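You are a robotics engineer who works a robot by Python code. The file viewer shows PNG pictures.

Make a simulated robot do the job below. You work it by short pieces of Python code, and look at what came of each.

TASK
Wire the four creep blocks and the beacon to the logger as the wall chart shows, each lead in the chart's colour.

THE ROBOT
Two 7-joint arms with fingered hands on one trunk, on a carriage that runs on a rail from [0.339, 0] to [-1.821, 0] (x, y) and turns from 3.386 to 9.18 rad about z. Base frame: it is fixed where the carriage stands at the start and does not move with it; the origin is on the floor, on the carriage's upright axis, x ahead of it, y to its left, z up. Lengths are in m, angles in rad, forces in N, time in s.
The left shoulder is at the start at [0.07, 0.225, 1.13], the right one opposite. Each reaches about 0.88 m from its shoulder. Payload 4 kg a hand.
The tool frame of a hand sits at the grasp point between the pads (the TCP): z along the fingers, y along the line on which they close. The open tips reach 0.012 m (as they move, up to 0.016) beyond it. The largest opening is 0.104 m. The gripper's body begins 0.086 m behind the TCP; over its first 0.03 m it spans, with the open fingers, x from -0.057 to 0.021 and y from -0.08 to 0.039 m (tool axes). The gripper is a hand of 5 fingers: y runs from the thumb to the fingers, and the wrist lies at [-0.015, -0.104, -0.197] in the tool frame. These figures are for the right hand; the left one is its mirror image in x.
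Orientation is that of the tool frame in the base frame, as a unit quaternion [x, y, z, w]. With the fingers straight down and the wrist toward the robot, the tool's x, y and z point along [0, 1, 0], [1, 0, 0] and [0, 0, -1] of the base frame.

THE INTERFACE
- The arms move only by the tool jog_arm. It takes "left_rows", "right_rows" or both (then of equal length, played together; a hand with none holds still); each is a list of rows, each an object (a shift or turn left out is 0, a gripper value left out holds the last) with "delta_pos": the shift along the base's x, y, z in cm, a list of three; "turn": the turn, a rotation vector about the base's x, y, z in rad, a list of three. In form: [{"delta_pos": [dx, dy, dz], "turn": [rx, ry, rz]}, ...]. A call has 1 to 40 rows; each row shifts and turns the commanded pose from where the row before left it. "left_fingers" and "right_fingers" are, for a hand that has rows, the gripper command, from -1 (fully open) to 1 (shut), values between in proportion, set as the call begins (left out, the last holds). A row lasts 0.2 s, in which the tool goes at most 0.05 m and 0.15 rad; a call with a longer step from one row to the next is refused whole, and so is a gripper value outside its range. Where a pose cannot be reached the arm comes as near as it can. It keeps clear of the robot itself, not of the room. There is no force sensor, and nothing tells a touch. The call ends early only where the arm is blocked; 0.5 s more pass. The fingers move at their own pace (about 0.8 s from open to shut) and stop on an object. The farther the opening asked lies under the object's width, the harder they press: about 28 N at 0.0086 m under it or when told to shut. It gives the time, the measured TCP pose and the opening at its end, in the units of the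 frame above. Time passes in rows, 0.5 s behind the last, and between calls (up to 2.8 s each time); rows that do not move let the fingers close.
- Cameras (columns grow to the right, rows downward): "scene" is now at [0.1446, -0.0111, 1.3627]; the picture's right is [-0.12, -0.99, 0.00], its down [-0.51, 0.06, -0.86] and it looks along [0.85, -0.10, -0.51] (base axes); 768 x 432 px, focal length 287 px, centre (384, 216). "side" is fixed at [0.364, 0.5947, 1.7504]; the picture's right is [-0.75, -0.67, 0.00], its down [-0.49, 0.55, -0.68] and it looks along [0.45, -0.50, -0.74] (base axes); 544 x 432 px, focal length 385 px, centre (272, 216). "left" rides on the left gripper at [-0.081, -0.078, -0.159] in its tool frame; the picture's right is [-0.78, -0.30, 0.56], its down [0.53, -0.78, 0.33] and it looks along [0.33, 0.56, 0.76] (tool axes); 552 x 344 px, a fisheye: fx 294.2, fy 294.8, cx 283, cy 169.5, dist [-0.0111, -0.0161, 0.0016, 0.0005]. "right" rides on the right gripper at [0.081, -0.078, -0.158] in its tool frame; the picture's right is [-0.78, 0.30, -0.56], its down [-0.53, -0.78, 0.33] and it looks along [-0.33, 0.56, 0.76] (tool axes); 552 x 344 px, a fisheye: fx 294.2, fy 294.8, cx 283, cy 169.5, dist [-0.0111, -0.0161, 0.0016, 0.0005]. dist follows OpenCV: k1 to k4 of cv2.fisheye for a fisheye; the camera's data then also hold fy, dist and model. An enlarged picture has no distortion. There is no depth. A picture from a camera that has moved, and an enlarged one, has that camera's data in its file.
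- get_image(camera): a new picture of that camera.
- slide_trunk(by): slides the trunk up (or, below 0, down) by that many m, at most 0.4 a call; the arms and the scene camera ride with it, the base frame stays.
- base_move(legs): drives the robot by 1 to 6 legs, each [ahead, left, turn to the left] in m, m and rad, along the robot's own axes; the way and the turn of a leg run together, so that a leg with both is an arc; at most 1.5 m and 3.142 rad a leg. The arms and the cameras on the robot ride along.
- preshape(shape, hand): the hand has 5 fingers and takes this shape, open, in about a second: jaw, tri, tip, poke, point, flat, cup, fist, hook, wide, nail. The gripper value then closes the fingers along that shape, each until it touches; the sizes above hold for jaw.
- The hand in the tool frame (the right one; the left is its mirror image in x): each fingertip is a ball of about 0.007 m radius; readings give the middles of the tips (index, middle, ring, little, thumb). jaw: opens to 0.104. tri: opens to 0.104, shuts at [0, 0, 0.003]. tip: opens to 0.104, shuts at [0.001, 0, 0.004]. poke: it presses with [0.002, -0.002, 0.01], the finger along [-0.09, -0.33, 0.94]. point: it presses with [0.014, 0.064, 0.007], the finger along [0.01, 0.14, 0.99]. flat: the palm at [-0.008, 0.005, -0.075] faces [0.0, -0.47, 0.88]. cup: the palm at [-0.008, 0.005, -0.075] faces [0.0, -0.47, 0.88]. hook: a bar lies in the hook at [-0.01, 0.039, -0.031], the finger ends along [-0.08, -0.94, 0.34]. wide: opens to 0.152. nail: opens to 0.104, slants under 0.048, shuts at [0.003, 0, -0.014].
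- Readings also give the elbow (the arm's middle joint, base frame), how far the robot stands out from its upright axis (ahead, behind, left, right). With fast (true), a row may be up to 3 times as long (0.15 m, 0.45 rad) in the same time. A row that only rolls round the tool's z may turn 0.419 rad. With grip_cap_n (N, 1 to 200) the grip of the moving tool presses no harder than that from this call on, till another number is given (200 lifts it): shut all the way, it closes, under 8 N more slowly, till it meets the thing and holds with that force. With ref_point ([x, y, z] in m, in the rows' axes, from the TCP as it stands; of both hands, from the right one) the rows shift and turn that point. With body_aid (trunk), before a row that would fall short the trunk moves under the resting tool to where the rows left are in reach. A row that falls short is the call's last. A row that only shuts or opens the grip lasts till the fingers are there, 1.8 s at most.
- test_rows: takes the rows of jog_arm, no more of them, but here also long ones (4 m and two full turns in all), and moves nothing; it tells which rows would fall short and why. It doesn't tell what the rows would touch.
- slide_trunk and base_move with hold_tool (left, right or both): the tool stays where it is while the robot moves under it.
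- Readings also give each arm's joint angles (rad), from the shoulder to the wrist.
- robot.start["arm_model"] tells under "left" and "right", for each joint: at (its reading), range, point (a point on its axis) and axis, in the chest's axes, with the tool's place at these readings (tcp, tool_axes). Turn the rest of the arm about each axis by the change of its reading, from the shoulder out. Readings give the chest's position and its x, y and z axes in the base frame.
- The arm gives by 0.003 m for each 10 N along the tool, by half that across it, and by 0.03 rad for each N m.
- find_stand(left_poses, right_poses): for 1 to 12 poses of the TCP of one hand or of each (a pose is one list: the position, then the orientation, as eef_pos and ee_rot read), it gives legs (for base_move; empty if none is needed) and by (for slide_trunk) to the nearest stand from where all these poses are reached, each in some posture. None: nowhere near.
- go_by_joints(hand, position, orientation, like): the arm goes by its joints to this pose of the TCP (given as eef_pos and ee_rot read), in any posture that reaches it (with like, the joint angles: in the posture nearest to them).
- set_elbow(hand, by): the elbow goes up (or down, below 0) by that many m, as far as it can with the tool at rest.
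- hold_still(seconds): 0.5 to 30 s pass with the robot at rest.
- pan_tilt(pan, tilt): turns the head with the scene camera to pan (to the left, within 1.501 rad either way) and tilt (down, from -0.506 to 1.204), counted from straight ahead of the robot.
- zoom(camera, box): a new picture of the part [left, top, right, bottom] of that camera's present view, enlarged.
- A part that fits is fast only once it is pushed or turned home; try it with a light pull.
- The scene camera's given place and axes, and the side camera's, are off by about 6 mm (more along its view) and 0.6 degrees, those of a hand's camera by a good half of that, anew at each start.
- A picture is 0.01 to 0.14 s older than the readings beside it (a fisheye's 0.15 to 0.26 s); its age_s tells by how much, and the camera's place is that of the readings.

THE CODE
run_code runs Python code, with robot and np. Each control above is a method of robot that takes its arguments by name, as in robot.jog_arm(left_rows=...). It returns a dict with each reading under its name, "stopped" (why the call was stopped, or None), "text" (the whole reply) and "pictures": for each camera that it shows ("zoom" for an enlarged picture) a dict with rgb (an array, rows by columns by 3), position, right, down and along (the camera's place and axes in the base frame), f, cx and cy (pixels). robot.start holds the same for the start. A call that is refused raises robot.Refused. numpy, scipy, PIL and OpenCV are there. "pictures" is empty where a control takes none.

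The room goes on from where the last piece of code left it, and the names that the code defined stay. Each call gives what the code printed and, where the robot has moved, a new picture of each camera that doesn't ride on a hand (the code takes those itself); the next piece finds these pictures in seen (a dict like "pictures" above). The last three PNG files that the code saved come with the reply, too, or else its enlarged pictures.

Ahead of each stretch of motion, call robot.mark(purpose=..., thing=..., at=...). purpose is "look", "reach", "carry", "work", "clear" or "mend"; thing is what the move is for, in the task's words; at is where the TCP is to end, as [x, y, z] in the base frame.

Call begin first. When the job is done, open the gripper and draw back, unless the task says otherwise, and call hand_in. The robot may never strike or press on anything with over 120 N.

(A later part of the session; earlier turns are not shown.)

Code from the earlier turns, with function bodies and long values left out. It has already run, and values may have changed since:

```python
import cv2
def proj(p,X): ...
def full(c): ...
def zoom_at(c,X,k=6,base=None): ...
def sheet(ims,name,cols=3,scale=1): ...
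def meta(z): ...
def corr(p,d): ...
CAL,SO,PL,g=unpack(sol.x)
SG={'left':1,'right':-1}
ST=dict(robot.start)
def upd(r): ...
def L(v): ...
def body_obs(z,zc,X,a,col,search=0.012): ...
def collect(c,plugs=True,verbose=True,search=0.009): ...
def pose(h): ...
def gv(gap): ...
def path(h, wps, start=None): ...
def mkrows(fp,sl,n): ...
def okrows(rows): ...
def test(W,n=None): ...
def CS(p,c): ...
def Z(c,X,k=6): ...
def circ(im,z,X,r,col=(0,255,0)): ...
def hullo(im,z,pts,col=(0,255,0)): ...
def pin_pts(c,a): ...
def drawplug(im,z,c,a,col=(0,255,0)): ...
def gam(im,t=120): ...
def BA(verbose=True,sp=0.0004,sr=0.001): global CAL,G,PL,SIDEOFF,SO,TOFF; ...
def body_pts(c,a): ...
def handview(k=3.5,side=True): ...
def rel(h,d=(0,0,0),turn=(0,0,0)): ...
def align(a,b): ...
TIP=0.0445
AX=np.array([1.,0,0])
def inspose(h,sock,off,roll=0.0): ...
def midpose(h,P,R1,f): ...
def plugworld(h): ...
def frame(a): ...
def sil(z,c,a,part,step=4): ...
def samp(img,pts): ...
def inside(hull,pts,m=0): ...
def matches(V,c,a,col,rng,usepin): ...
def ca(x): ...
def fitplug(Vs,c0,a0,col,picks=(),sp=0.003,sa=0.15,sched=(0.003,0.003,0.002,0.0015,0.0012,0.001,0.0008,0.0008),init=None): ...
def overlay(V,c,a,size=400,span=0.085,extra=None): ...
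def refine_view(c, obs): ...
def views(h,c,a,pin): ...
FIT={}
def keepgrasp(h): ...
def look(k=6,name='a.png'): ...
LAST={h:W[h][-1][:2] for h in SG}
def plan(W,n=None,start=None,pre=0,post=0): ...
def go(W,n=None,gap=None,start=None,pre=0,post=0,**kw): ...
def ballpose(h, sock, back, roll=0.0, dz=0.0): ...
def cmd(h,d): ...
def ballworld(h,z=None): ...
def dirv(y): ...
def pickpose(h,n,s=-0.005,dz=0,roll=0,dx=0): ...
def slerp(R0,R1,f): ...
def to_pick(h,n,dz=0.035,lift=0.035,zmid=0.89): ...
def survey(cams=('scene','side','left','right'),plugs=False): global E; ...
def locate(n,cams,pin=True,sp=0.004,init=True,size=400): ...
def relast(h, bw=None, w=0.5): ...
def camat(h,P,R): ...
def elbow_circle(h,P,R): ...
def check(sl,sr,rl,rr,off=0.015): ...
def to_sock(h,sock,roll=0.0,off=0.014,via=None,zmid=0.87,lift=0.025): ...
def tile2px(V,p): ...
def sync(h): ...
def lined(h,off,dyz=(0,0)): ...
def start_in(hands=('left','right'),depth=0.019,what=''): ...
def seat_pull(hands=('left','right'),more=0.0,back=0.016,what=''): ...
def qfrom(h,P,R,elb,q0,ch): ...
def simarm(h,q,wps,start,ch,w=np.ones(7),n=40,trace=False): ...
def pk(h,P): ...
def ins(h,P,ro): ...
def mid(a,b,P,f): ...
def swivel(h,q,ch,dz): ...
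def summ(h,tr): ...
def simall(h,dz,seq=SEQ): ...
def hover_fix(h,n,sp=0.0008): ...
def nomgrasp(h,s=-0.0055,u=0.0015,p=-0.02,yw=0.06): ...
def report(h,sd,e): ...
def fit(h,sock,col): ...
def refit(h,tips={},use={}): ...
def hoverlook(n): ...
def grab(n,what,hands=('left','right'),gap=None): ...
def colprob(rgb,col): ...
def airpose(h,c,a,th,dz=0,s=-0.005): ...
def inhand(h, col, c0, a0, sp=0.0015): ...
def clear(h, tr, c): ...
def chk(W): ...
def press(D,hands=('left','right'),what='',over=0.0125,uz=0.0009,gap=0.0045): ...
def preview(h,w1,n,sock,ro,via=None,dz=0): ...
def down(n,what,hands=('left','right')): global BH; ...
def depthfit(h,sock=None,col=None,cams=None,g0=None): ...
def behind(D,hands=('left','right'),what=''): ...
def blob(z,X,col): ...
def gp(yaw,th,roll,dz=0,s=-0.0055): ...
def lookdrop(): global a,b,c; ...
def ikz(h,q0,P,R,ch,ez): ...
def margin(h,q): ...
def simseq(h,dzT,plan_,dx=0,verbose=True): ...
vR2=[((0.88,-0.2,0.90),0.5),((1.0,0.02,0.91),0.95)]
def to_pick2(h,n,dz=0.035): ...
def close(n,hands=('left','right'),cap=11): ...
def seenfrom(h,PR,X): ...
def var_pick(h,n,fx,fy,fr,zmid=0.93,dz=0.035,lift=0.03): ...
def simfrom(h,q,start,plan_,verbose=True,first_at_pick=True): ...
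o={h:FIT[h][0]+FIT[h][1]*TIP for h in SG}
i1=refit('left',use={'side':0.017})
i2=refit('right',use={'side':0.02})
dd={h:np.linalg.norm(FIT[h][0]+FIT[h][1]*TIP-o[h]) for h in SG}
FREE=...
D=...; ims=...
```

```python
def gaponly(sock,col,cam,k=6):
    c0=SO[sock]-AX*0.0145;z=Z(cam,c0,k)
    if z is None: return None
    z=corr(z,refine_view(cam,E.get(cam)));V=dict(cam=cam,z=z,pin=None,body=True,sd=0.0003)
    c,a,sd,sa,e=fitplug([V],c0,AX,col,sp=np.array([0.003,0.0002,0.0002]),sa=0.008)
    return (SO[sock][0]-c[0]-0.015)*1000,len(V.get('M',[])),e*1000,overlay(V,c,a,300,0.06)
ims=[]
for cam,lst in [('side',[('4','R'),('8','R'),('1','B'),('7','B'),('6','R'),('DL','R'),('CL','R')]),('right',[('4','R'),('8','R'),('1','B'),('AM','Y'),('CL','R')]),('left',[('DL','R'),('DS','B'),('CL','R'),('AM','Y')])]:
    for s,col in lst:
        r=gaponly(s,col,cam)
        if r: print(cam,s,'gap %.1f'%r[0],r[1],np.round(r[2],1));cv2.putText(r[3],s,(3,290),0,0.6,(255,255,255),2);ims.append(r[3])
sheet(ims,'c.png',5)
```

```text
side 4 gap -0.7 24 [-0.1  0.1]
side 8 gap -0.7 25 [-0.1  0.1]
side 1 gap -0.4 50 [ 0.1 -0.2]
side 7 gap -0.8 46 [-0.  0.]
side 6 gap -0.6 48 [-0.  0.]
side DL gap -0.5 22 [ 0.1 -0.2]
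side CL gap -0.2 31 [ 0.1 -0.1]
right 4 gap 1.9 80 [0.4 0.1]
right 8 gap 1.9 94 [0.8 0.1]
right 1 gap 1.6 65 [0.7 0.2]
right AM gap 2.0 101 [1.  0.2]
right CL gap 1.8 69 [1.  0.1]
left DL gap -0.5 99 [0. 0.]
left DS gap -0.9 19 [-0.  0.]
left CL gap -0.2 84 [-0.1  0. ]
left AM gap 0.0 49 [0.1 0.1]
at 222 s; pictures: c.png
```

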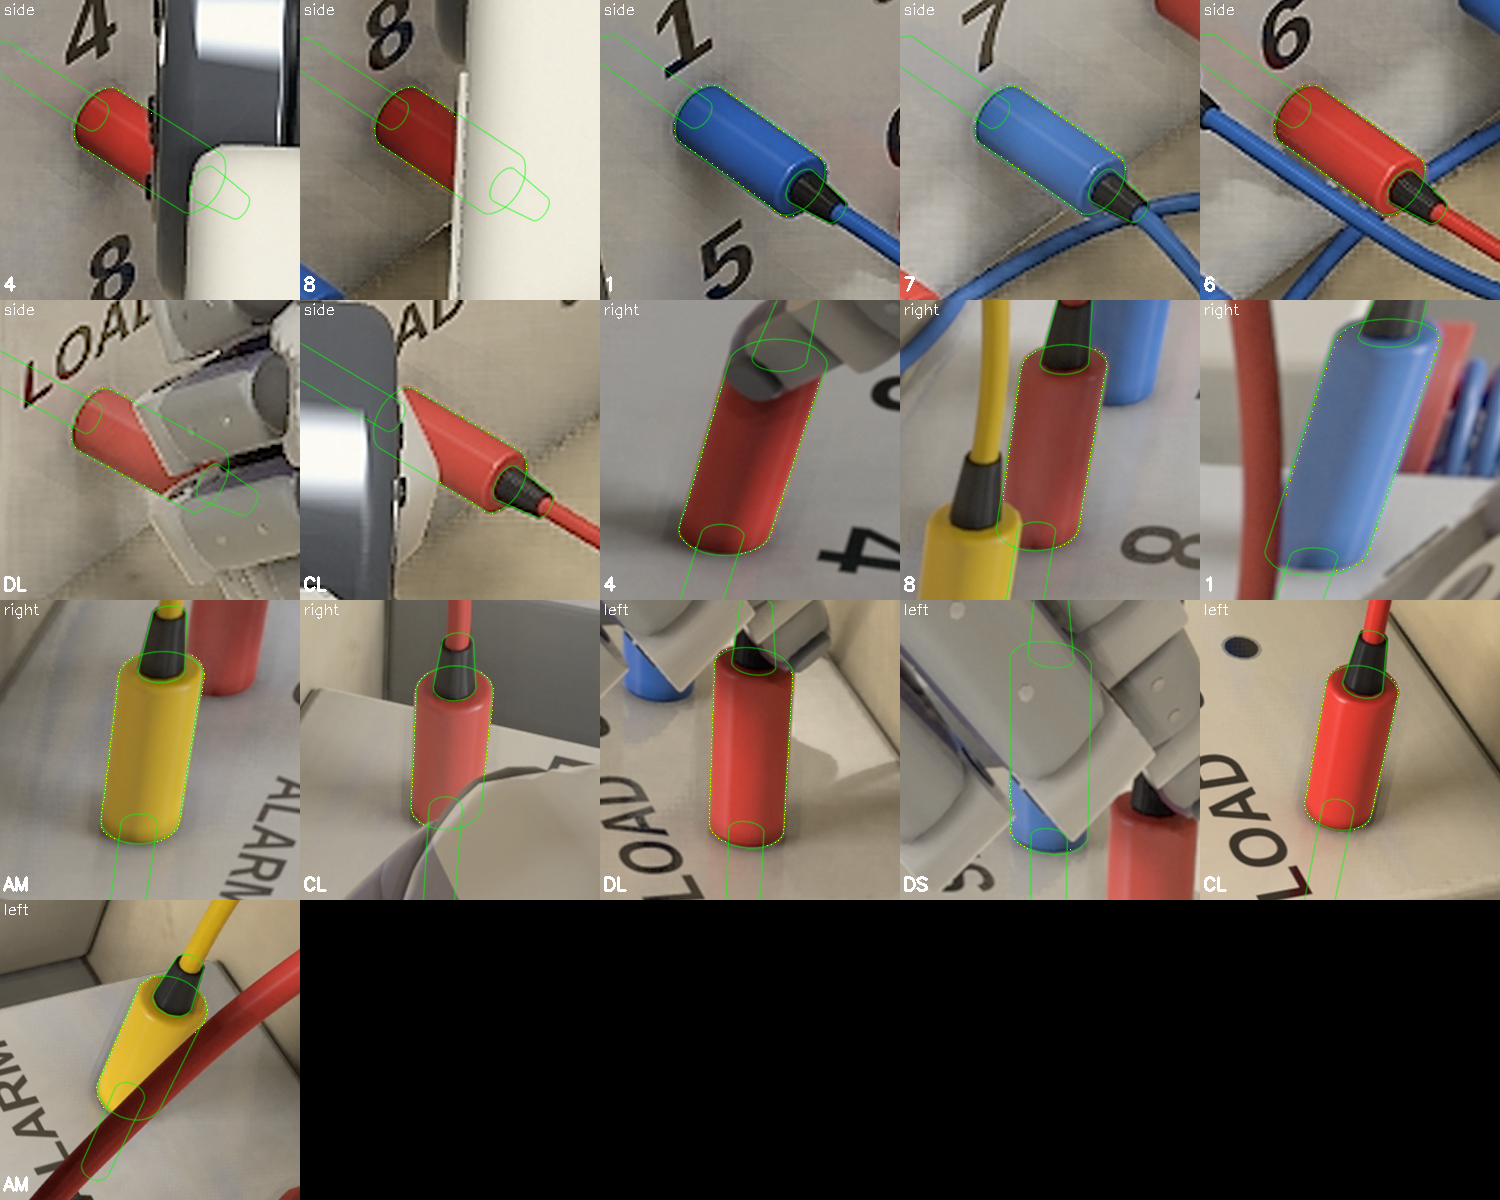

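```python
ims=locate('LB4',['side'])+locate('RB4',['side','scene'])
sheet(ims,'a.png',3)
Wp={'right':var_pick('right','RB4',0.5,0.35,0.5,zmid=0.89,lift=0.035),'left':var_pick('left','LB4',0.55,0.45,0.5,zmid=0.935,lift=0.03)}
print(chk(Wp))
ch=np.array(ST['chest position'])
for fx,fy,fr in [(0.5,0.35,0.5),(0.5,0.2,0.3),(0.5,0.5,0.7)]:
    w=var_pick('right','RB4',fx,fy,fr,zmid=0.89,lift=0.035);q,t=simarm('right',ST['right_joint angles'],w,LAST['right'],ch,trace=True,n=24)
    print(fx,fy,fr,summ('right',t),t[-1,:3])
    for ro in (0.2,0.3): simfrom('right',q,w[-1][:2],[('B4','CS',ro,None),('R4','2',0,vR2)])
```

```text
LB4 at [0.7724 0.3159 0.8081] moved mm [-1.6  2.1 -0. ] yaw 83.6 shifts [-0.  0.]
RB4 at [ 0.7088 -0.4706  0.808 ] moved mm [-1.1  2.1 -0.1] yaw -94.1 shifts [-0.2  0.7  0.3 -0.2]
right elb |y|max 0.489 zmin 0.949 x@ 0.31 q4max 2.22 q3 -0.60 q5 -0.36..1.43 q7 -2.03..0.09 q6 -1.30..end -1.30 end elb [ 0.305  -0.3962  0.9494] bench clearance 0.140
left elb |y|max 0.446 zmin 0.970 x@ 0.52 q4max 2.20 q3 -1.09 q5 -0.35..0.83 q7 -1.01..0.46 q6 -1.67..end -1.67 end elb [0.4615 0.4461 0.9756] bench clearance 0.107
True
0.5 0.35 0.5 elb |y|max 0.491 zmin 0.955 x@ 0.31 q4max 2.22 q3 -0.60 q5 -0.35..1.43 q7 -2.01..0.12 q6 -1.31..end -1.31 [ 0.3065 -0.4063  0.9553]
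  right B4 CS roll 0.2 y1 0.406 y2 0.502 mg 0.267 j4 cl 0.107 q6 -0.721 q4 1.180 ez 1.041 pz 0.951
  right R4 2 roll 0 y1 0.480 y2 0.467 mg 0.094 j4 cl 0.108 q6 -0.661 q4 1.147 ez 1.044 pz 0.980
  right B4 CS roll 0.3 y1 0.406 y2 0.495 mg 0.269 j4 cl 0.107 q6 -0.781 q4 1.209 ez 1.036 pz 0.951
  right R4 2 roll 0 y1 0.467 y2 0.455 mg 0.097 j4 cl 0.104 q6 -0.677 q4 1.147 ez 1.039 pz 0.973
0.5 0.2 0.3 elb |y|max 0.521 zmin 0.943 x@ 0.30 q4max 2.31 q3 -0.60 q5 -0.36..1.43 q7 -2.01..0.05 q6 -1.28..end -1.28 [ 0.3035 -0.3845  0.9431]
  right B4 CS roll 0.2 y1 0.384 y2 0.495 mg 0.267 j4 cl 0.107 q6 -0.743 q4 1.180 ez 1.036 pz 0.940
  right R4 2 roll 0 y1 0.468 y2 0.452 mg 0.094 j4 cl 0.103 q6 -0.680 q4 1.147 ez 1.038 pz 0.971
  right B4 CS roll 0.3 y1 0.384 y2 0.488 mg 0.269 j4 cl 0.107 q6 -0.801 q4 1.209 ez 1.031 pz 0.940
  right R4 2 roll 0 y1 0.455 y2 0.441 mg 0.097 j4 cl 0.099 q6 -0.695 q4 1.147 ez 1.034 pz 0.965
0.5 0.5 0.7 elb |y|max 0.471 zmin 0.959 x@ 0.38 q4max 2.21 q3 -0.60 q5 -0.34..1.43 q7 -2.00..0.17 q6 -1.33..end -1.33 [ 0.3094 -0.4196  0.9636]
  right B4 CS roll 0.2 y1 0.419 y2 0.506 mg 0.267 j4 cl 0.107 q6 -0.708 q4 1.180 ez 1.044 pz 0.958
  right R4 2 roll 0 y1 0.486 y2 0.474 mg 0.094 j4 cl 0.112 q6 -0.650 q4 1.147 ez 1.047 pz 0.985
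  right B4 CS roll 0.3 y1 0.419 y2 0.499 mg 0.269 j4 cl 0.107 q6 -0.769 q4 1.209 ez 1.039 pz 0.958
  right R4 2 roll 0 y1 0.474 y2 0.463 mg 0.097 j4 cl 0.107 q6 -0.667 q4 1.147 ez 1.042 pz 0.977
at 222 s; pictures: a.png
```

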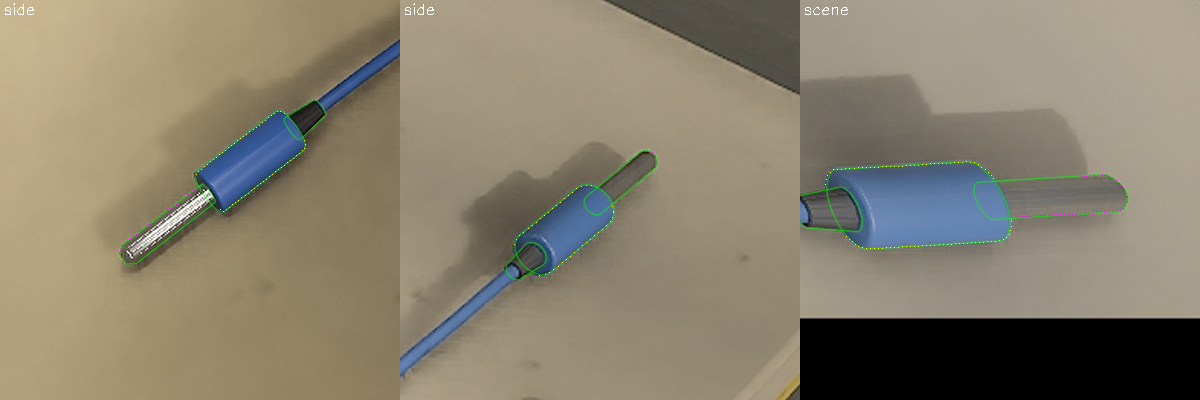

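```python
robot.mark(purpose='reach',thing='blue lead for C SLIP - 3',at=L(Wp['left'][-1][0]))
go(Wp,n=18,gap=0.022,start=dict(LAST),pre=1)
survey()
ok=down('B4','blue lead for C SLIP - 3');print(ok)
```

```text
right err mm [0.1 0.9 0.4] mrad [ 2. -2. -2.] gap 0.0198 elb [0.3044, -0.4029, 0.9488] tips [-0.0004, 0.0181, 0.0046] [-0.0003, -0.0189, 0.0032]
left err mm [-0.9 -2.4  1.8] mrad [2. 2. 2.] gap 0.0207 elb [0.469, 0.448, 0.9788] tips [0.0003, 0.0183, 0.0043] [-0.0007, -0.0188, 0.0029]
t 227.4 out [0.478, 2.373, 0.528, 0.475] chest [0.3319, -0.0002, 1.2274]
seen {'scene': 4, 'side': 4, 'left': 1, 'right': 0}
LB4 moved [-0.  -0.1 -0. ] yaw 83.2 shift [ 1.3 -0.2] tips-cmd [-0.6 -0.8  2.2] n 100
RB4 moved [ 0.2 -0.3  0.1] yaw -93.9 shift [0.1 0. ] tips-cmd [-0.1 -0.7  0.8] n 82
left err mm [-1.3 -1.4  2.2] mrad [ 2. -3. -1.] gap 0.0211 elb [0.4608, 0.4444, 0.972] tips [-0.0008, 0.0169, 0.0041] [0.0012, -0.0195, 0.0024]
right err mm [-1.4  1.5  3.4] mrad [-1. -8. -3.] gap 0.0205 elb [0.2998, -0.3908, 0.942] tips [-0.0004, 0.0181, 0.0046] [-0.0016, -0.0183, 0.0034]
t 228.7 out [0.479, 2.373, 0.523, 0.475] chest [0.331, -0.001, 1.227]
left tips from plug middle [-4.1  0.   0.8] n 44
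right tips from plug middle [-5.1 -0.9  0.6] n 43
True
at 229 s; pictures: scene, side, a.png
```

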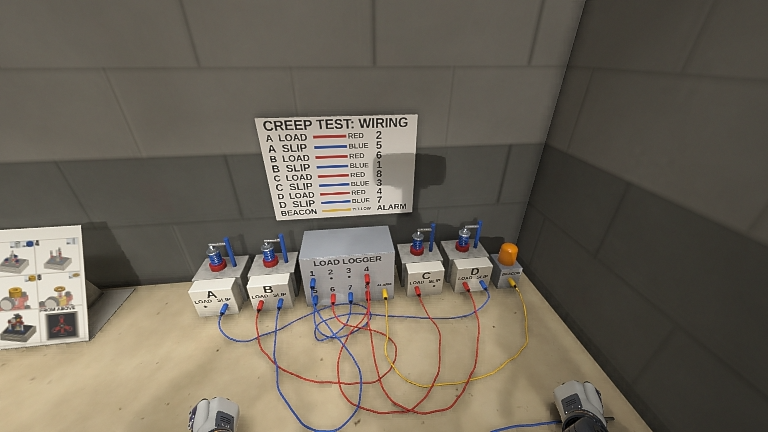

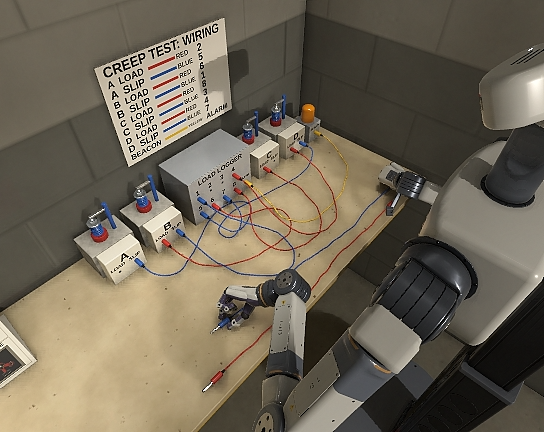

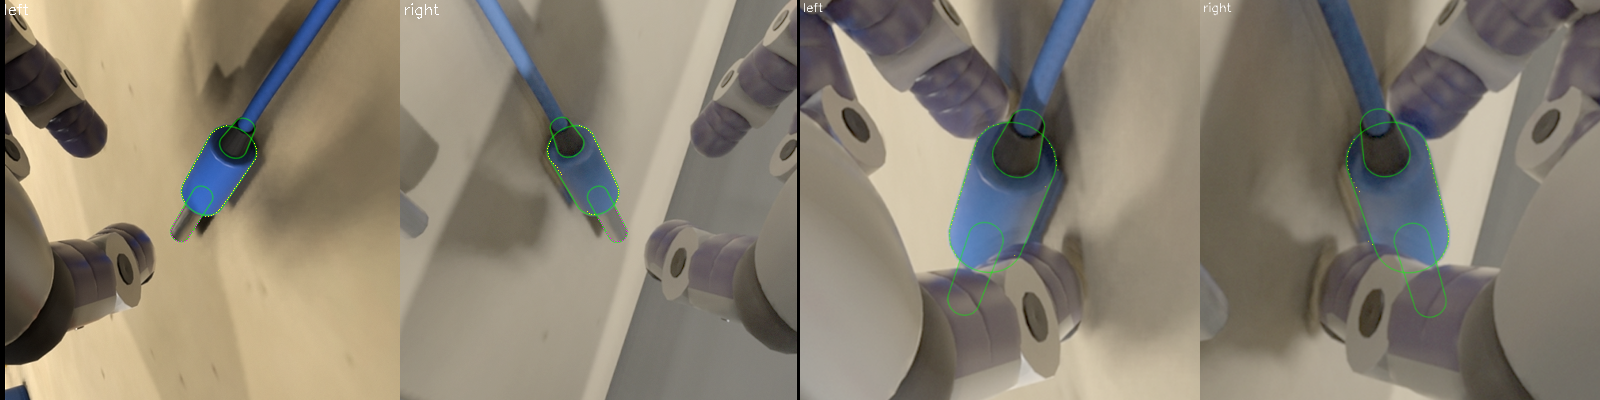

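```python
good=close('B4');print(good)
ROLL={'left':0.1,'right':0.2}
vL3=[((0.88,0.2,0.91),0.5),((0.985,0.06,0.93),0.92)]
vRC=[((0.86,-0.345,0.885),0.55),((0.985,-0.255,0.865),0.95)]
W={'left':to_sock('left','3',ROLL['left'],via=vL3),'right':to_sock('right','CS',ROLL['right'],via=vRC)}
if good and chk(W):
    robot.mark(purpose='carry',thing='blue lead to logger socket 3 and C SLIP',at=L(W['left'][-1][0]))
    go(W,n=20,start=dict(LAST),pre=1)
    survey()
    ims=fit('left','3','B')+fit('right','CS','B')
    sheet(ims,'a.png',4,1.0)
```

```text
left err mm [ 2.1 -1.4  3.8] mrad [  3. -11.  -1.] gap 0.0053 elb [0.4609, 0.4436, 0.9715] tips [0.0005, 0.0146, 0.0068] [0.0, -0.0125, 0.0036]
right err mm [0.1 1.9 2.9] mrad [ -2. -13.  -2.] gap 0.0046 elb [0.2998, -0.3908, 0.942] tips [0.0, 0.0154, 0.005] [-0.0017, -0.0119, 0.0037]
t 229.4 out [0.479, 2.373, 0.523, 0.475] chest [0.3315, -0.001, 1.2268]
left tips from plug middle [-4.7  0.4  1.3] n 41
right tips from plug middle [-4.7 -0.6  0.8] n 33
True
left elb |y|max 0.465 zmin 0.974 x@ 0.46 q4max 2.23 q3 -1.16 q5 -0.38..0.95 q7 -1.01..0.53 q6 -1.64..end -0.73 end elb [0.6779 0.3352 1.0618] bench clearance 0.107
right elb |y|max 0.489 zmin 0.948 x@ 0.30 q4max 2.26 q3 -0.78 q5 -0.41..1.28 q7 -1.71..0.15 q6 -1.28..end -0.79 end elb [ 0.5954 -0.424   1.0289] bench clearance 0.111
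left err mm [0.8 0.6 1.1] mrad [ 4.  0. -1.] gap 0.005 elb [0.6808, 0.3352, 1.0623] tips [-0.001, 0.0119, 0.0048] [0.0, -0.0125, 0.0036]
right err mm [-1.3  1.6 -1.6] mrad [-0. -2. -2.] gap 0.0057 elb [0.5913, -0.4236, 1.0306] tips [0.0, 0.0131, 0.0053] [0.0007, -0.0105, 0.003]
t 234.1 out [0.709, 2.373, 0.417, 0.5] chest [0.331, -0.0001, 1.2281]
seen {'scene': 1, 'side': 4, 'left': 2, 'right': 0}
left 3 tip-socket mm [-14.3  -0.1  -1.6] sd [0.7 1.  0.5] yaw,pitch deg [-0.6 -1.9] shifts [ 0.4 -0.1  1.6  1.2  0.   0.   0.   0. ] q6 -0.731
right CS tip-socket mm [-13.9   2.8  -3.8] sd [0.6 1.  0.6] yaw,pitch deg [-0.9 -1.6] shifts [ 1.7  1.2  0.3 -0.1  0.   0.   0.   0. ] q6 -0.784
at 234 s; pictures: scene, side, a.png
```

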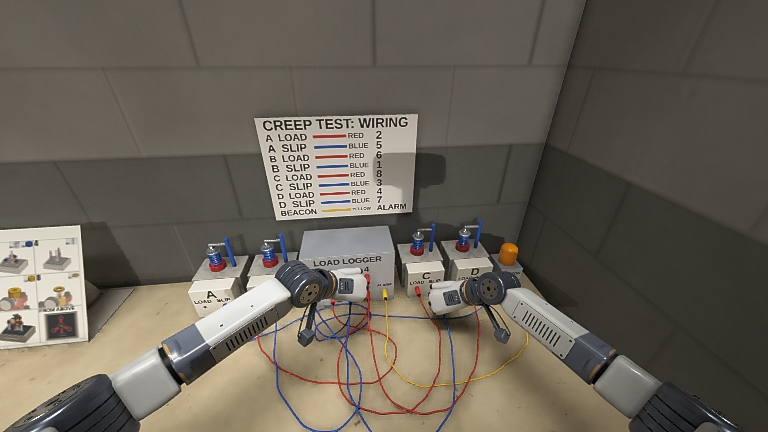

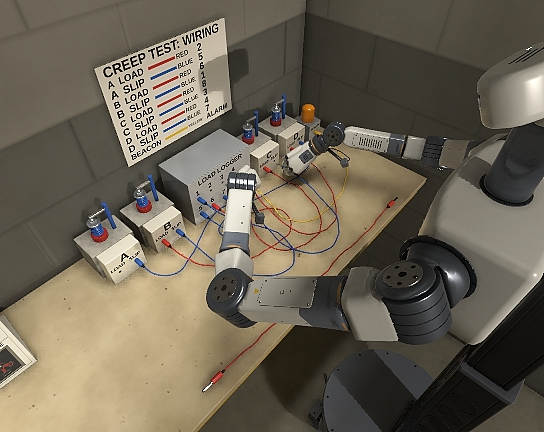

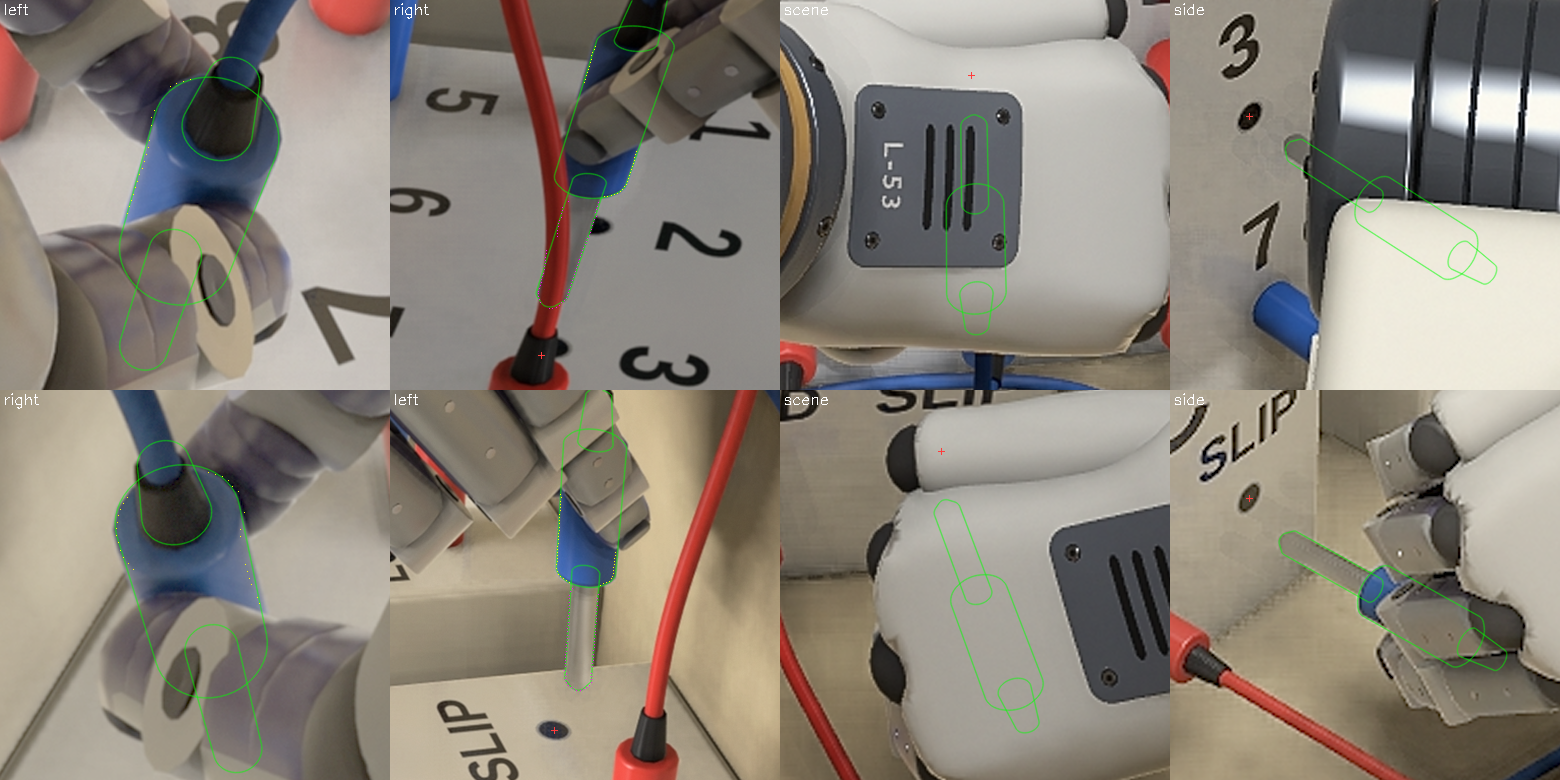

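```python
COL={'AL':'R','AS':'B','BL':'R','BS':'B','CL':'R','CS':'B','DL':'R','DS':'B','BE':'Y','AM':'Y','1':'B','2':'R','3':'B','4':'R','5':'B','6':'R','7':'B','8':'R'}
SEATED={'AS','5','DS','7','BL','6','AM','BE','CL','8','BS','1','4','DL'}
_survey=survey
def survey(cams=('scene','side','left','right'),plugs=False,verbose=False):
    _survey(cams,plugs)
    for cam in SG:
        b=CS(full(cam),cam);txt=[]
        for s in sorted(SEATED):
            c0=SO[s]-AX*0.0144;d=np.linalg.norm(c0-b['position'])
            if d>0.5: continue
            zr=zoom_at(cam,c0,6 if d>0.25 else 4.5,b)
            if zr is None: continue
            z=CS(zr,cam);u,v=proj(z,c0)[0]
            if not(60<u<z['rgb'].shape[1]-60 and 60<v<z['rgb'].shape[0]-60): continue
            V=dict(cam=cam,z=z,pin=None,body=True,sd=0.003)
            try: c,a,sd,sa,e=fitplug([V],c0,AX,COL[s],sp=0.00002,sa=0.004,sched=(0.004,0.003,0.002,0.0012,0.001,0.0008))
            except Exception as ex: continue
            M=V['M']
            if len(M)<60 or np.abs(e).max()>0.005: continue
            Nn=np.array([m[1] for m in M]);ev=np.linalg.eigvalsh(Nn.T@Nn)
            if ev[0]<8: continue
            PL['p'+s]=c0;k=z['f']/d;E[cam].append(('p'+s,meta(zr),proj(V['z'],c0)[0],0.5+0.00025*k));txt.append('%s(%.1f %.1f)'%(s,e[0]*1000,e[1]*1000))
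        if verbose or True: print(' ',cam,'plugs',' '.join(txt))
survey()
for cam in SG: print(cam,np.round(refine_view(cam,E[cam])*1000,1))
ims=fit('left','3','B')+fit('right','CS','B')
sheet(ims,'a.png',4,1.0)
```

```text
seen {'scene': 1, 'side': 4, 'left': 2, 'right': 0}
  left plugs 5(1.0 2.2) 6(0.5 1.1) 7(0.3 0.7) AM(0.1 0.2) CL(-0.3 -0.2)
  right plugs 4(3.4 -0.5) 6(3.8 -1.5) 7(3.4 -0.5) 8(3.1 -1.0)
left [ 0.1 -0.3  1.7  0.2 -0.2  0.3]
right [-1.3  0.2  0.6  1.1  3.4  0.7]
left 3 tip-socket mm [-12.7  -0.7  -2.7] sd [0.5 0.8 0.3] yaw,pitch deg [-0.2 -1.8] shifts [ 0.1 -0.1  0.1  0.1  0.   0.   0.   0. ] q6 -0.731
right CS tip-socket mm [-13.2   1.7  -4.2] sd [0.5 0.8 0.5] yaw,pitch deg [-0.8 -1.6] shifts [ 0.3  0.2  0.3 -0.1  0.   0.   0.   0. ] q6 -0.784
at 234 s; pictures: a.png
```

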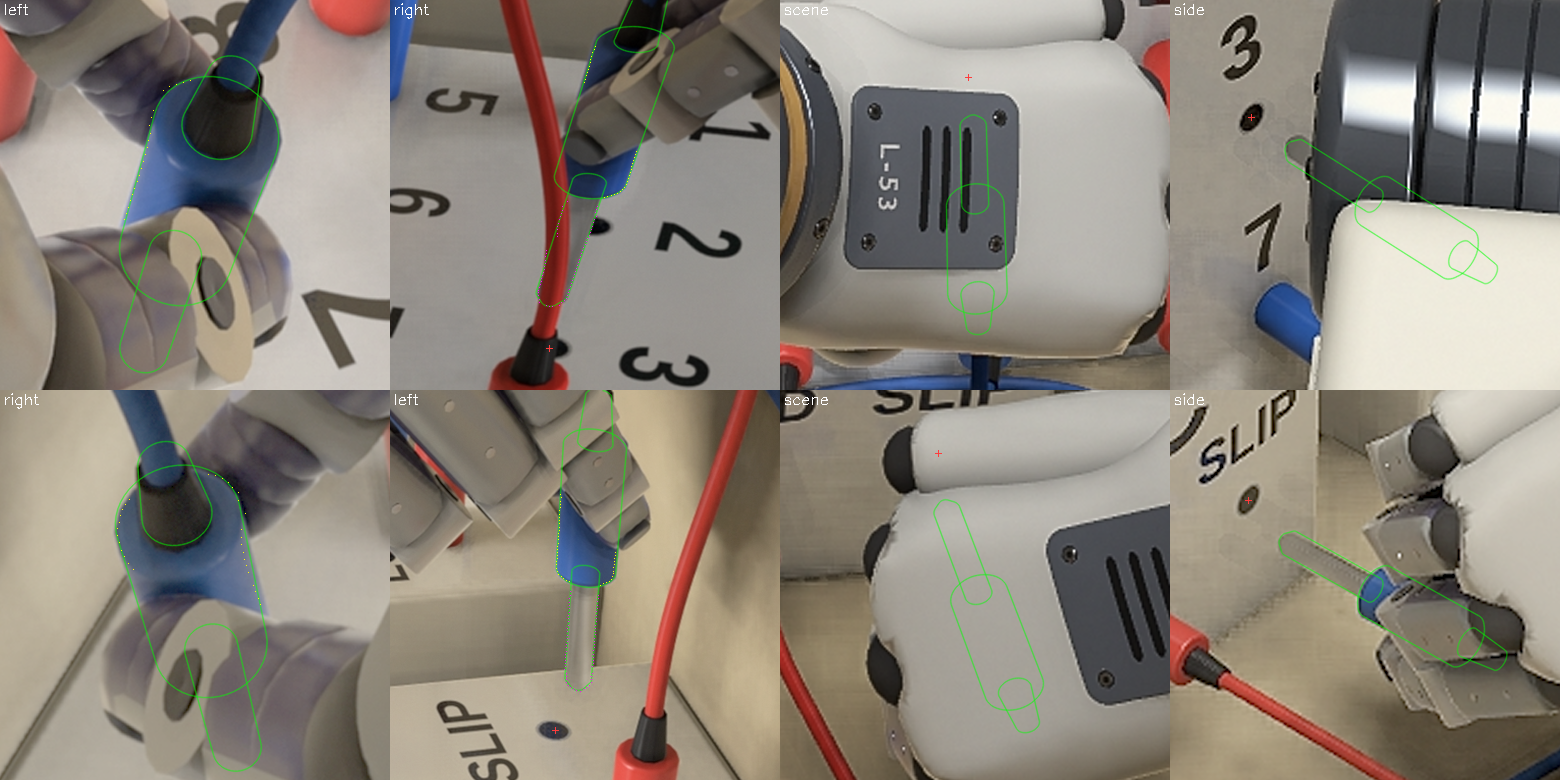

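```python
i2=refit('right',use={'side':0.02})
D=start_in(depth=0.015,what='blue lead into logger socket 3 and C SLIP');FREE-={'3','CS'}
sheet(D['left'][1]+D['right'][1],'a.png',3,1.0)
```

```text
right CS tip-socket mm [-13.2   2.   -4.2] sd [0.4 0.6 0.4] yaw,pitch deg [-0.6 -1.6] shifts [ 0.3  0.3  0.2 -0.2 -0.   0.  -0.   0.1] q6 -0.784
left err mm [-3.4  1.   0.1] mrad [-5.  4.  2.] gap 0.0039 elb [0.6846, 0.3214, 1.0677] tips [-0.0009, 0.0109, 0.0051] [-0.0012, -0.0122, 0.0035]
right err mm [-3.7 -0.8 -0.6] mrad [-2.  3.  6.] gap 0.0068 elb [0.6108, -0.4057, 1.0308] tips [0.0012, 0.0134, 0.0048] [0.0008, -0.0106, 0.003]
t 236.4 out [0.735, 2.373, 0.404, 0.482] chest [0.3295, 0.0004, 1.2277]
seen {'scene': 1, 'side': 2, 'left': 1, 'right': 0}
  left plugs 5(0.6 4.2) 6(-0.2 2.8) 7(-0.3 2.1) AM(-0.6 1.8) CL(-1.2 1.1)
  right plugs 4(1.3 -1.6) 6(2.2 -2.1) 8(1.4 -1.7) DL(1.3 -1.3)
left 3 body to panel mm 18.0 sd 0.5 yaw,pitch [0.6 0. ] yz [-0.3 -0.6] tips from rear face [11.7  0.3  2.8]
right CS body to panel mm 18.8 sd 0.4 yaw,pitch [-0.3  0.5] yz [-0.6  0.5] tips from rear face [11.9 -1.   2.5]
at 236 s; pictures: scene, side, a.png
```

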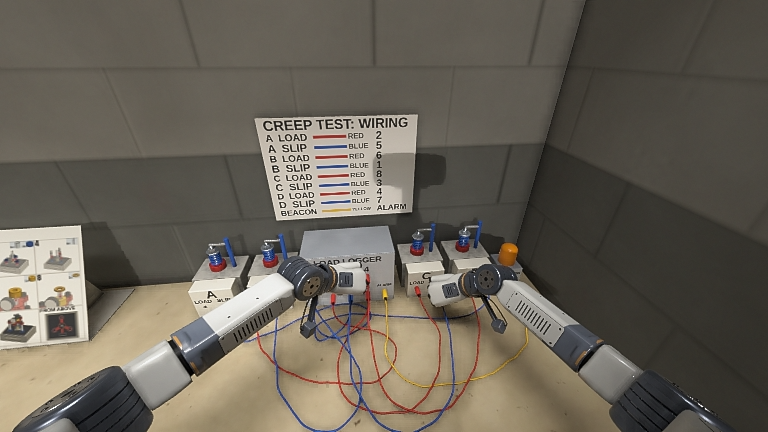

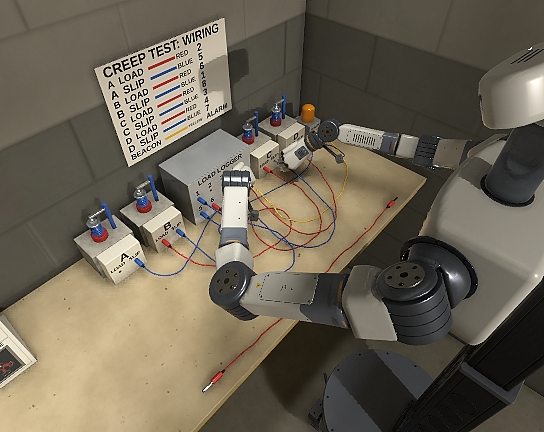

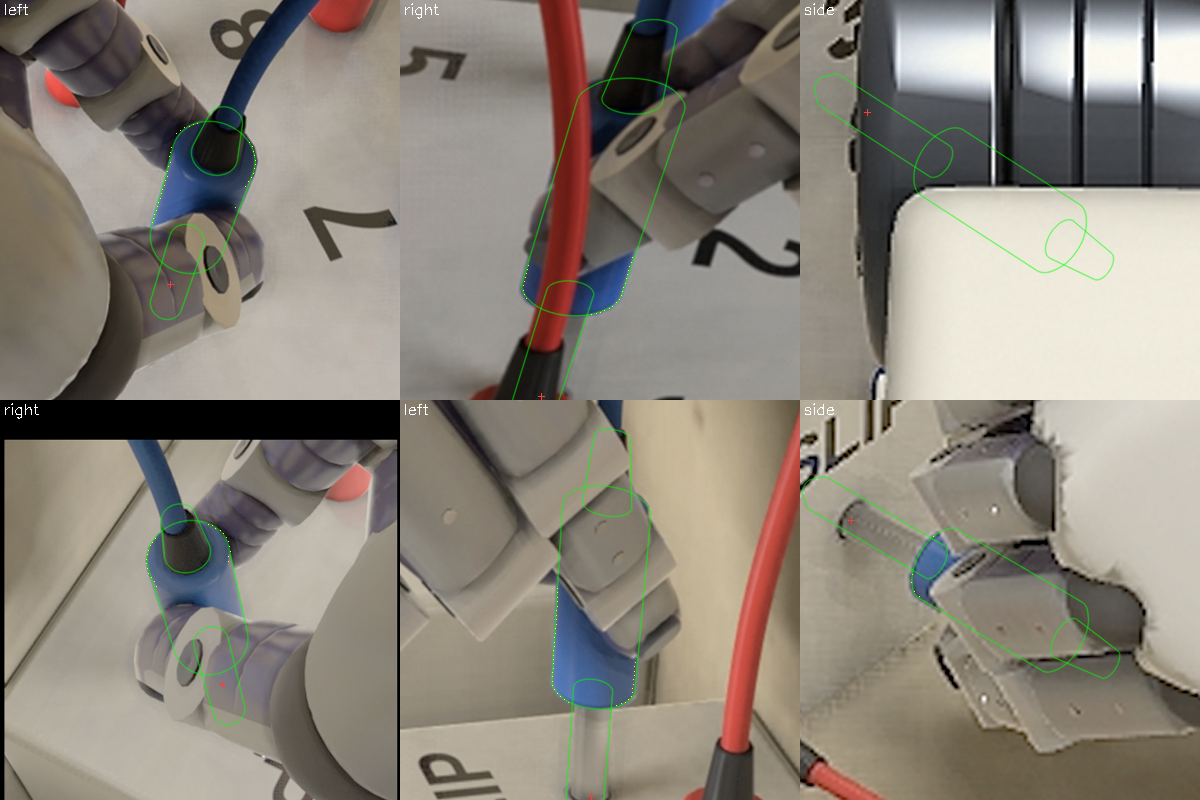

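```python
D=behind(D,what='blue plugs in logger socket 3 and C SLIP')
sheet(D['left'][1]+D['right'][1],'a.png',3,1.0)
```

```text
left err mm [-0.6  1.5 -0.4] mrad [ 1. -0.  4.] gap 0.0176 elb [0.6771, 0.3321, 1.0594] tips [0.0003, 0.0172, 0.0049] [0.0001, -0.0176, 0.0025]
right err mm [-0.9 -0.1 -2.6] mrad [-0. -0. -0.] gap 0.0217 elb [0.594, -0.4221, 1.027] tips [0.0013, 0.0169, 0.0036] [-0.0006, -0.0181, 0.0027]
t 238.5 out [0.714, 2.373, 0.415, 0.497] chest [0.3314, 0.0003, 1.2269]
seen {'scene': 1, 'side': 2, 'left': 1, 'right': 0}
  left plugs 5(-0.4 0.8) 6(-0.1 0.3) 7(-0.0 0.3) AM(0.1 0.5) CL(-0.1 0.5)
  right plugs 4(0.2 -2.8) 6(1.0 -3.8) 7(0.6 -3.0) 8(0.4 -2.7)
left 3 body to panel mm 17.6 sd 0.4 yaw,pitch [0.5 1.5] yz [-0.2 -0.7] tips from rear face [-8.7  2.   0.2]
right CS body to panel mm 18.3 sd 0.4 yaw,pitch [0.2 0.8] yz [-0.4 -0.6] tips from rear face [-8.1  0.8 -0.1]
at 238 s; pictures: scene, side, a.png
```

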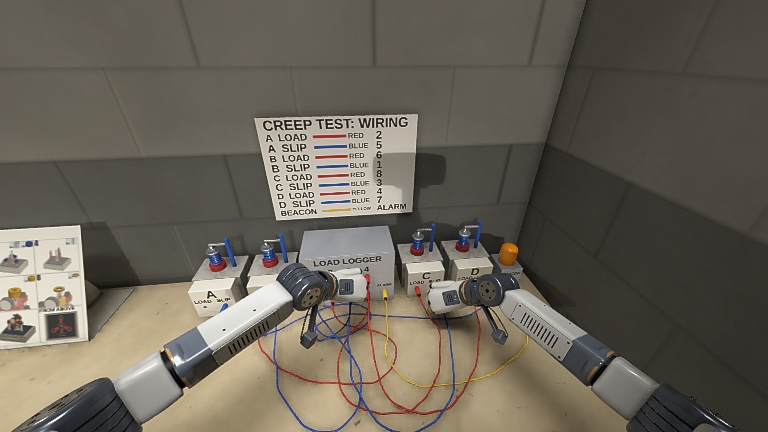

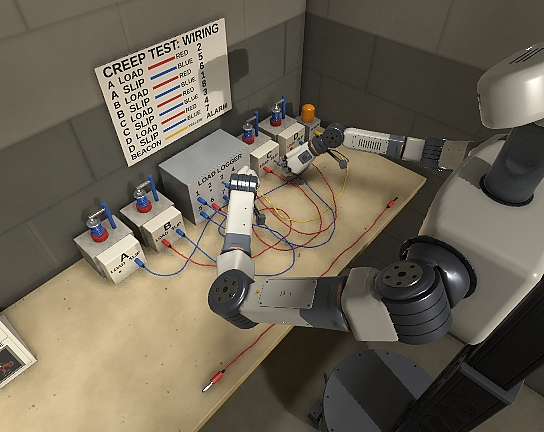

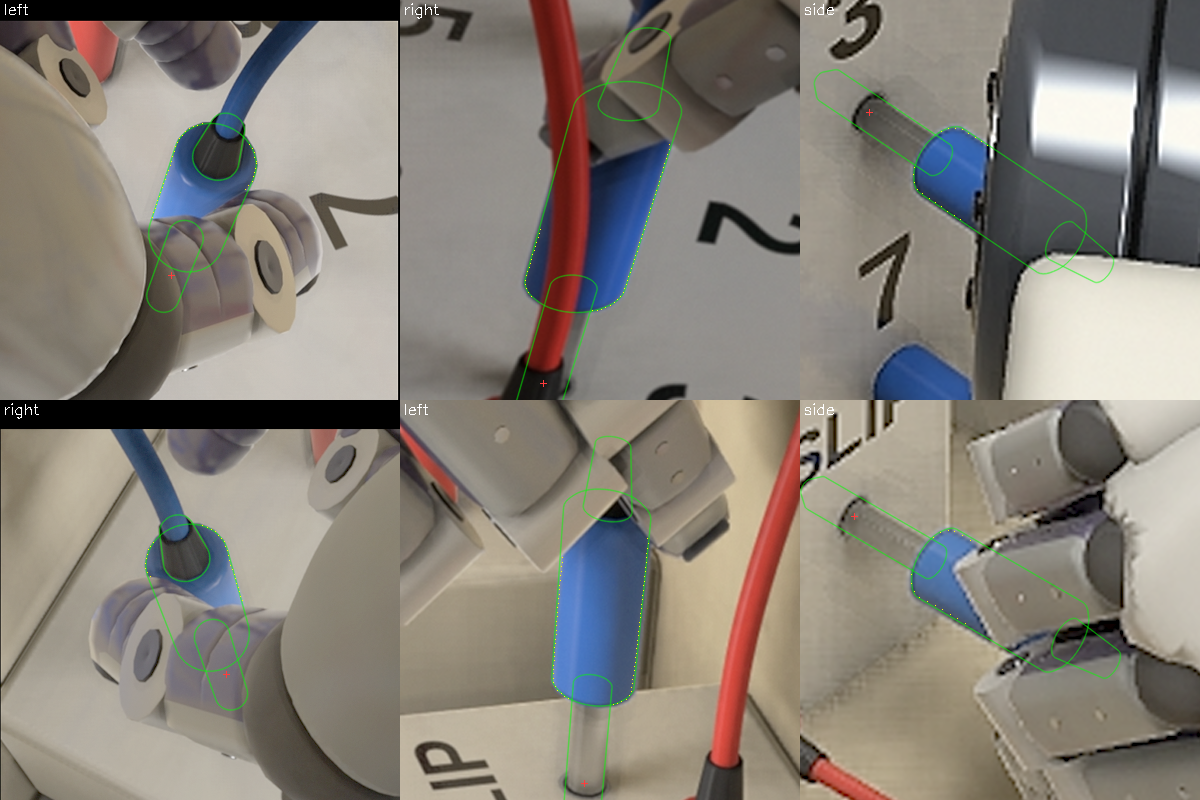

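```python
D=press(D,what='blue plugs home in logger socket 3 and C SLIP',uz=0.0009);ims=D['left'][1]+D['right'][1]
if max(D[h][0] for h in D)<0.0002:
    D=seat_pull(back=0.0165,what='light pull on blue plugs in socket 3 and C SLIP');ims=D['left'][1]+D['right'][1]
sheet(ims,'a.png',3,1.0)
```

```text
left err mm [-4.3  1.1  0.7] mrad [-0. -4.  1.] gap 0.0063 elb [0.6928, 0.3099, 1.069] tips [-0.0008, 0.0111, 0.0036] [0.0039, -0.0124, 0.0035]
right err mm [-10.    0.7   0.9] mrad [-2.  4.  8.] gap 0.0066 elb [0.6203, -0.3988, 1.0325] tips [0.0023, 0.0083, 0.0028] [0.0029, -0.0083, 0.0029]
t 241.8 out [0.749, 2.373, 0.393, 0.473] chest [0.3287, -0.0001, 1.2277]
seen {'scene': 1, 'side': 2, 'left': 1, 'right': 0}
  left plugs 5(-0.4 4.1) 6(-0.1 2.4) 7(-0.1 1.8) AM(-0.8 1.5) CL(-1.5 0.9)
  right plugs 4(1.9 -0.3) 8(2.1 -0.2) AM(2.1 -0.4) DL(2.3 0.6)
left 3 body to panel mm 24.4 sd 0.8 yaw,pitch [ 0.1 -0.7] yz [-0.  0.] tips from rear face [29.5 -1.   2.2]
right CS body to panel mm -0.5 sd 0.5 yaw,pitch [-0.4  1.2] yz [-0.3 -0.2] tips from rear face [-0.   1.1  2.1]
at 242 s; pictures: scene, side, a.png
```

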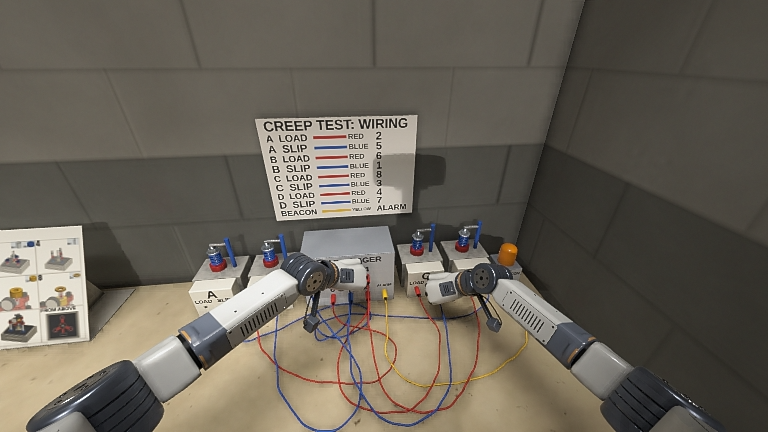

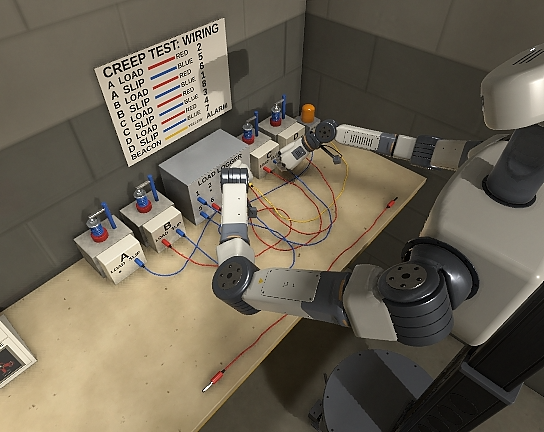

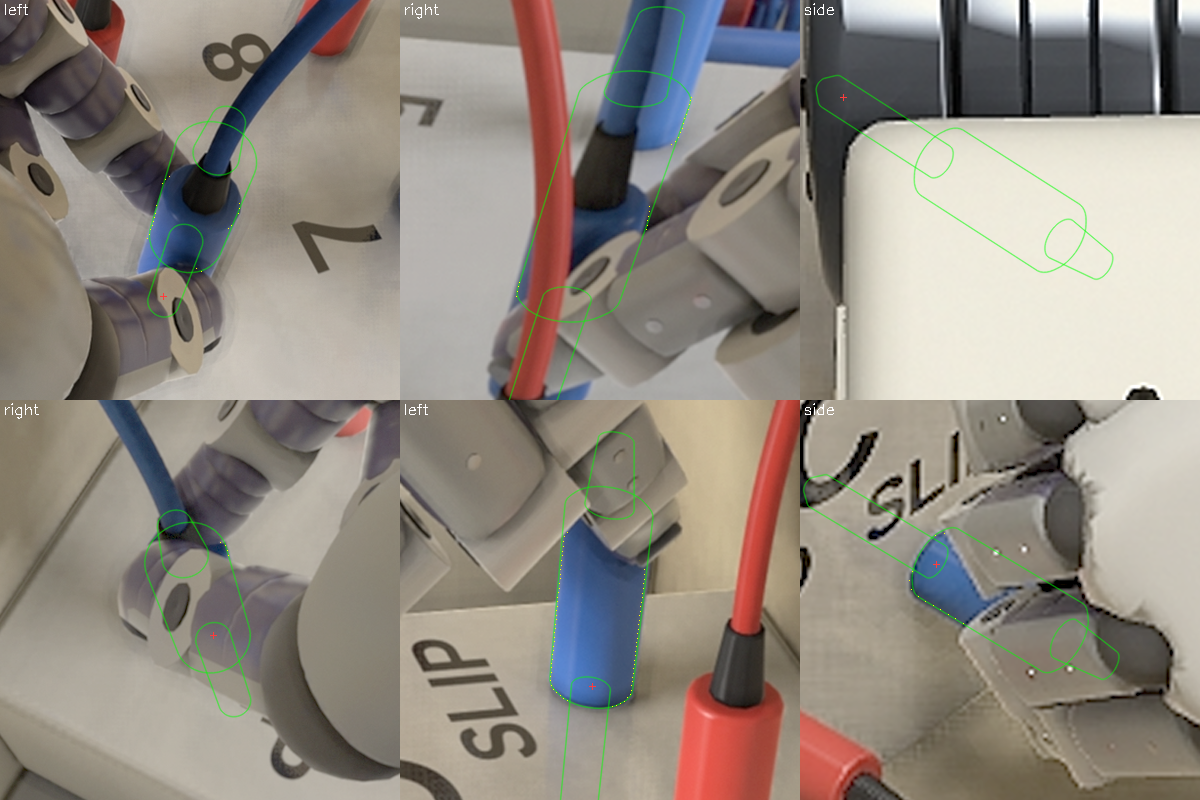

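```python
D['left']=depthfit('left',g0=0.010)
sheet(D['left'][1],'a.png',3,1.2)
```

```text
left 3 body to panel mm 9.5 sd 0.4 yaw,pitch [ 0.5 -0.1] yz [-0.2 -0.2] tips from rear face [14.7 -0.8  2.4]
at 242 s; pictures: a.png
```

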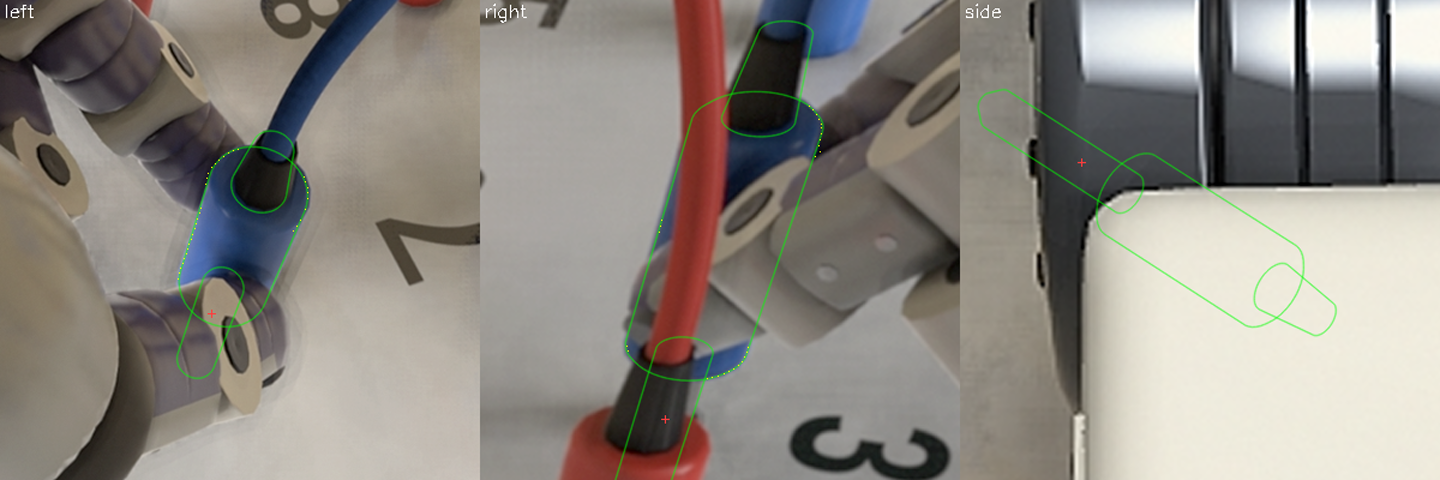

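```python
W={'left':[ballpose('left','3',D['left'][0]+0.030+0.0095,ROLL['left'],0.0003)],'right':[cmd('right',(-0.0165,0,0))]}
robot.mark(purpose='mend',thing='blue plug in logger socket 3',at=L(W['left'][-1][0]))
go(W,n=3,gap={'left':0.019,'right':None},start=dict(LAST),pre=2)
survey()
D={'left':depthfit('left',g0=0.0095),'right':depthfit('right',g0=0.0)}
sheet(D['left'][1]+D['right'][1],'a.png',3,1.0)
```

```text
left err mm [-0.6  0.7 -0.2] mrad [ 2. -2. -0.] gap 0.0186 elb [0.6868, 0.3296, 1.0621] tips [0.0003, 0.0159, 0.0038] [0.0, -0.0175, 0.0029]
right err mm [0.5 0.8 0.6] mrad [-1. -5.  2.] gap 0.0037 elb [0.6102, -0.4072, 1.0315] tips [0.0007, 0.0087, 0.0037] [0.0001, -0.0077, 0.0029]
t 244.0 out [0.735, 2.373, 0.411, 0.482] chest [0.3319, 0.0003, 1.2274]
seen {'scene': 1, 'side': 2, 'left': 1, 'right': 0}
  left plugs 5(-1.8 1.7) 6(-1.5 0.8) 7(-1.3 0.7) AM(-1.3 0.7) CL(-1.6 0.5)
  right plugs 4(1.8 -2.9) 6(2.7 -3.5) 8(1.9 -2.9)
left 3 body to panel mm 9.5 sd 0.4 yaw,pitch [0.4 0.8] yz [-0.2 -0.3] tips from rear face [-9.9  2.1 -0.6]
right CS body to panel mm -0.8 sd 0.5 yaw,pitch [-0.6  0.6] yz [-0.  -0.1] tips from rear face [-7.2 -0.1  1.6]
at 244 s; pictures: scene, side, a.png
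```

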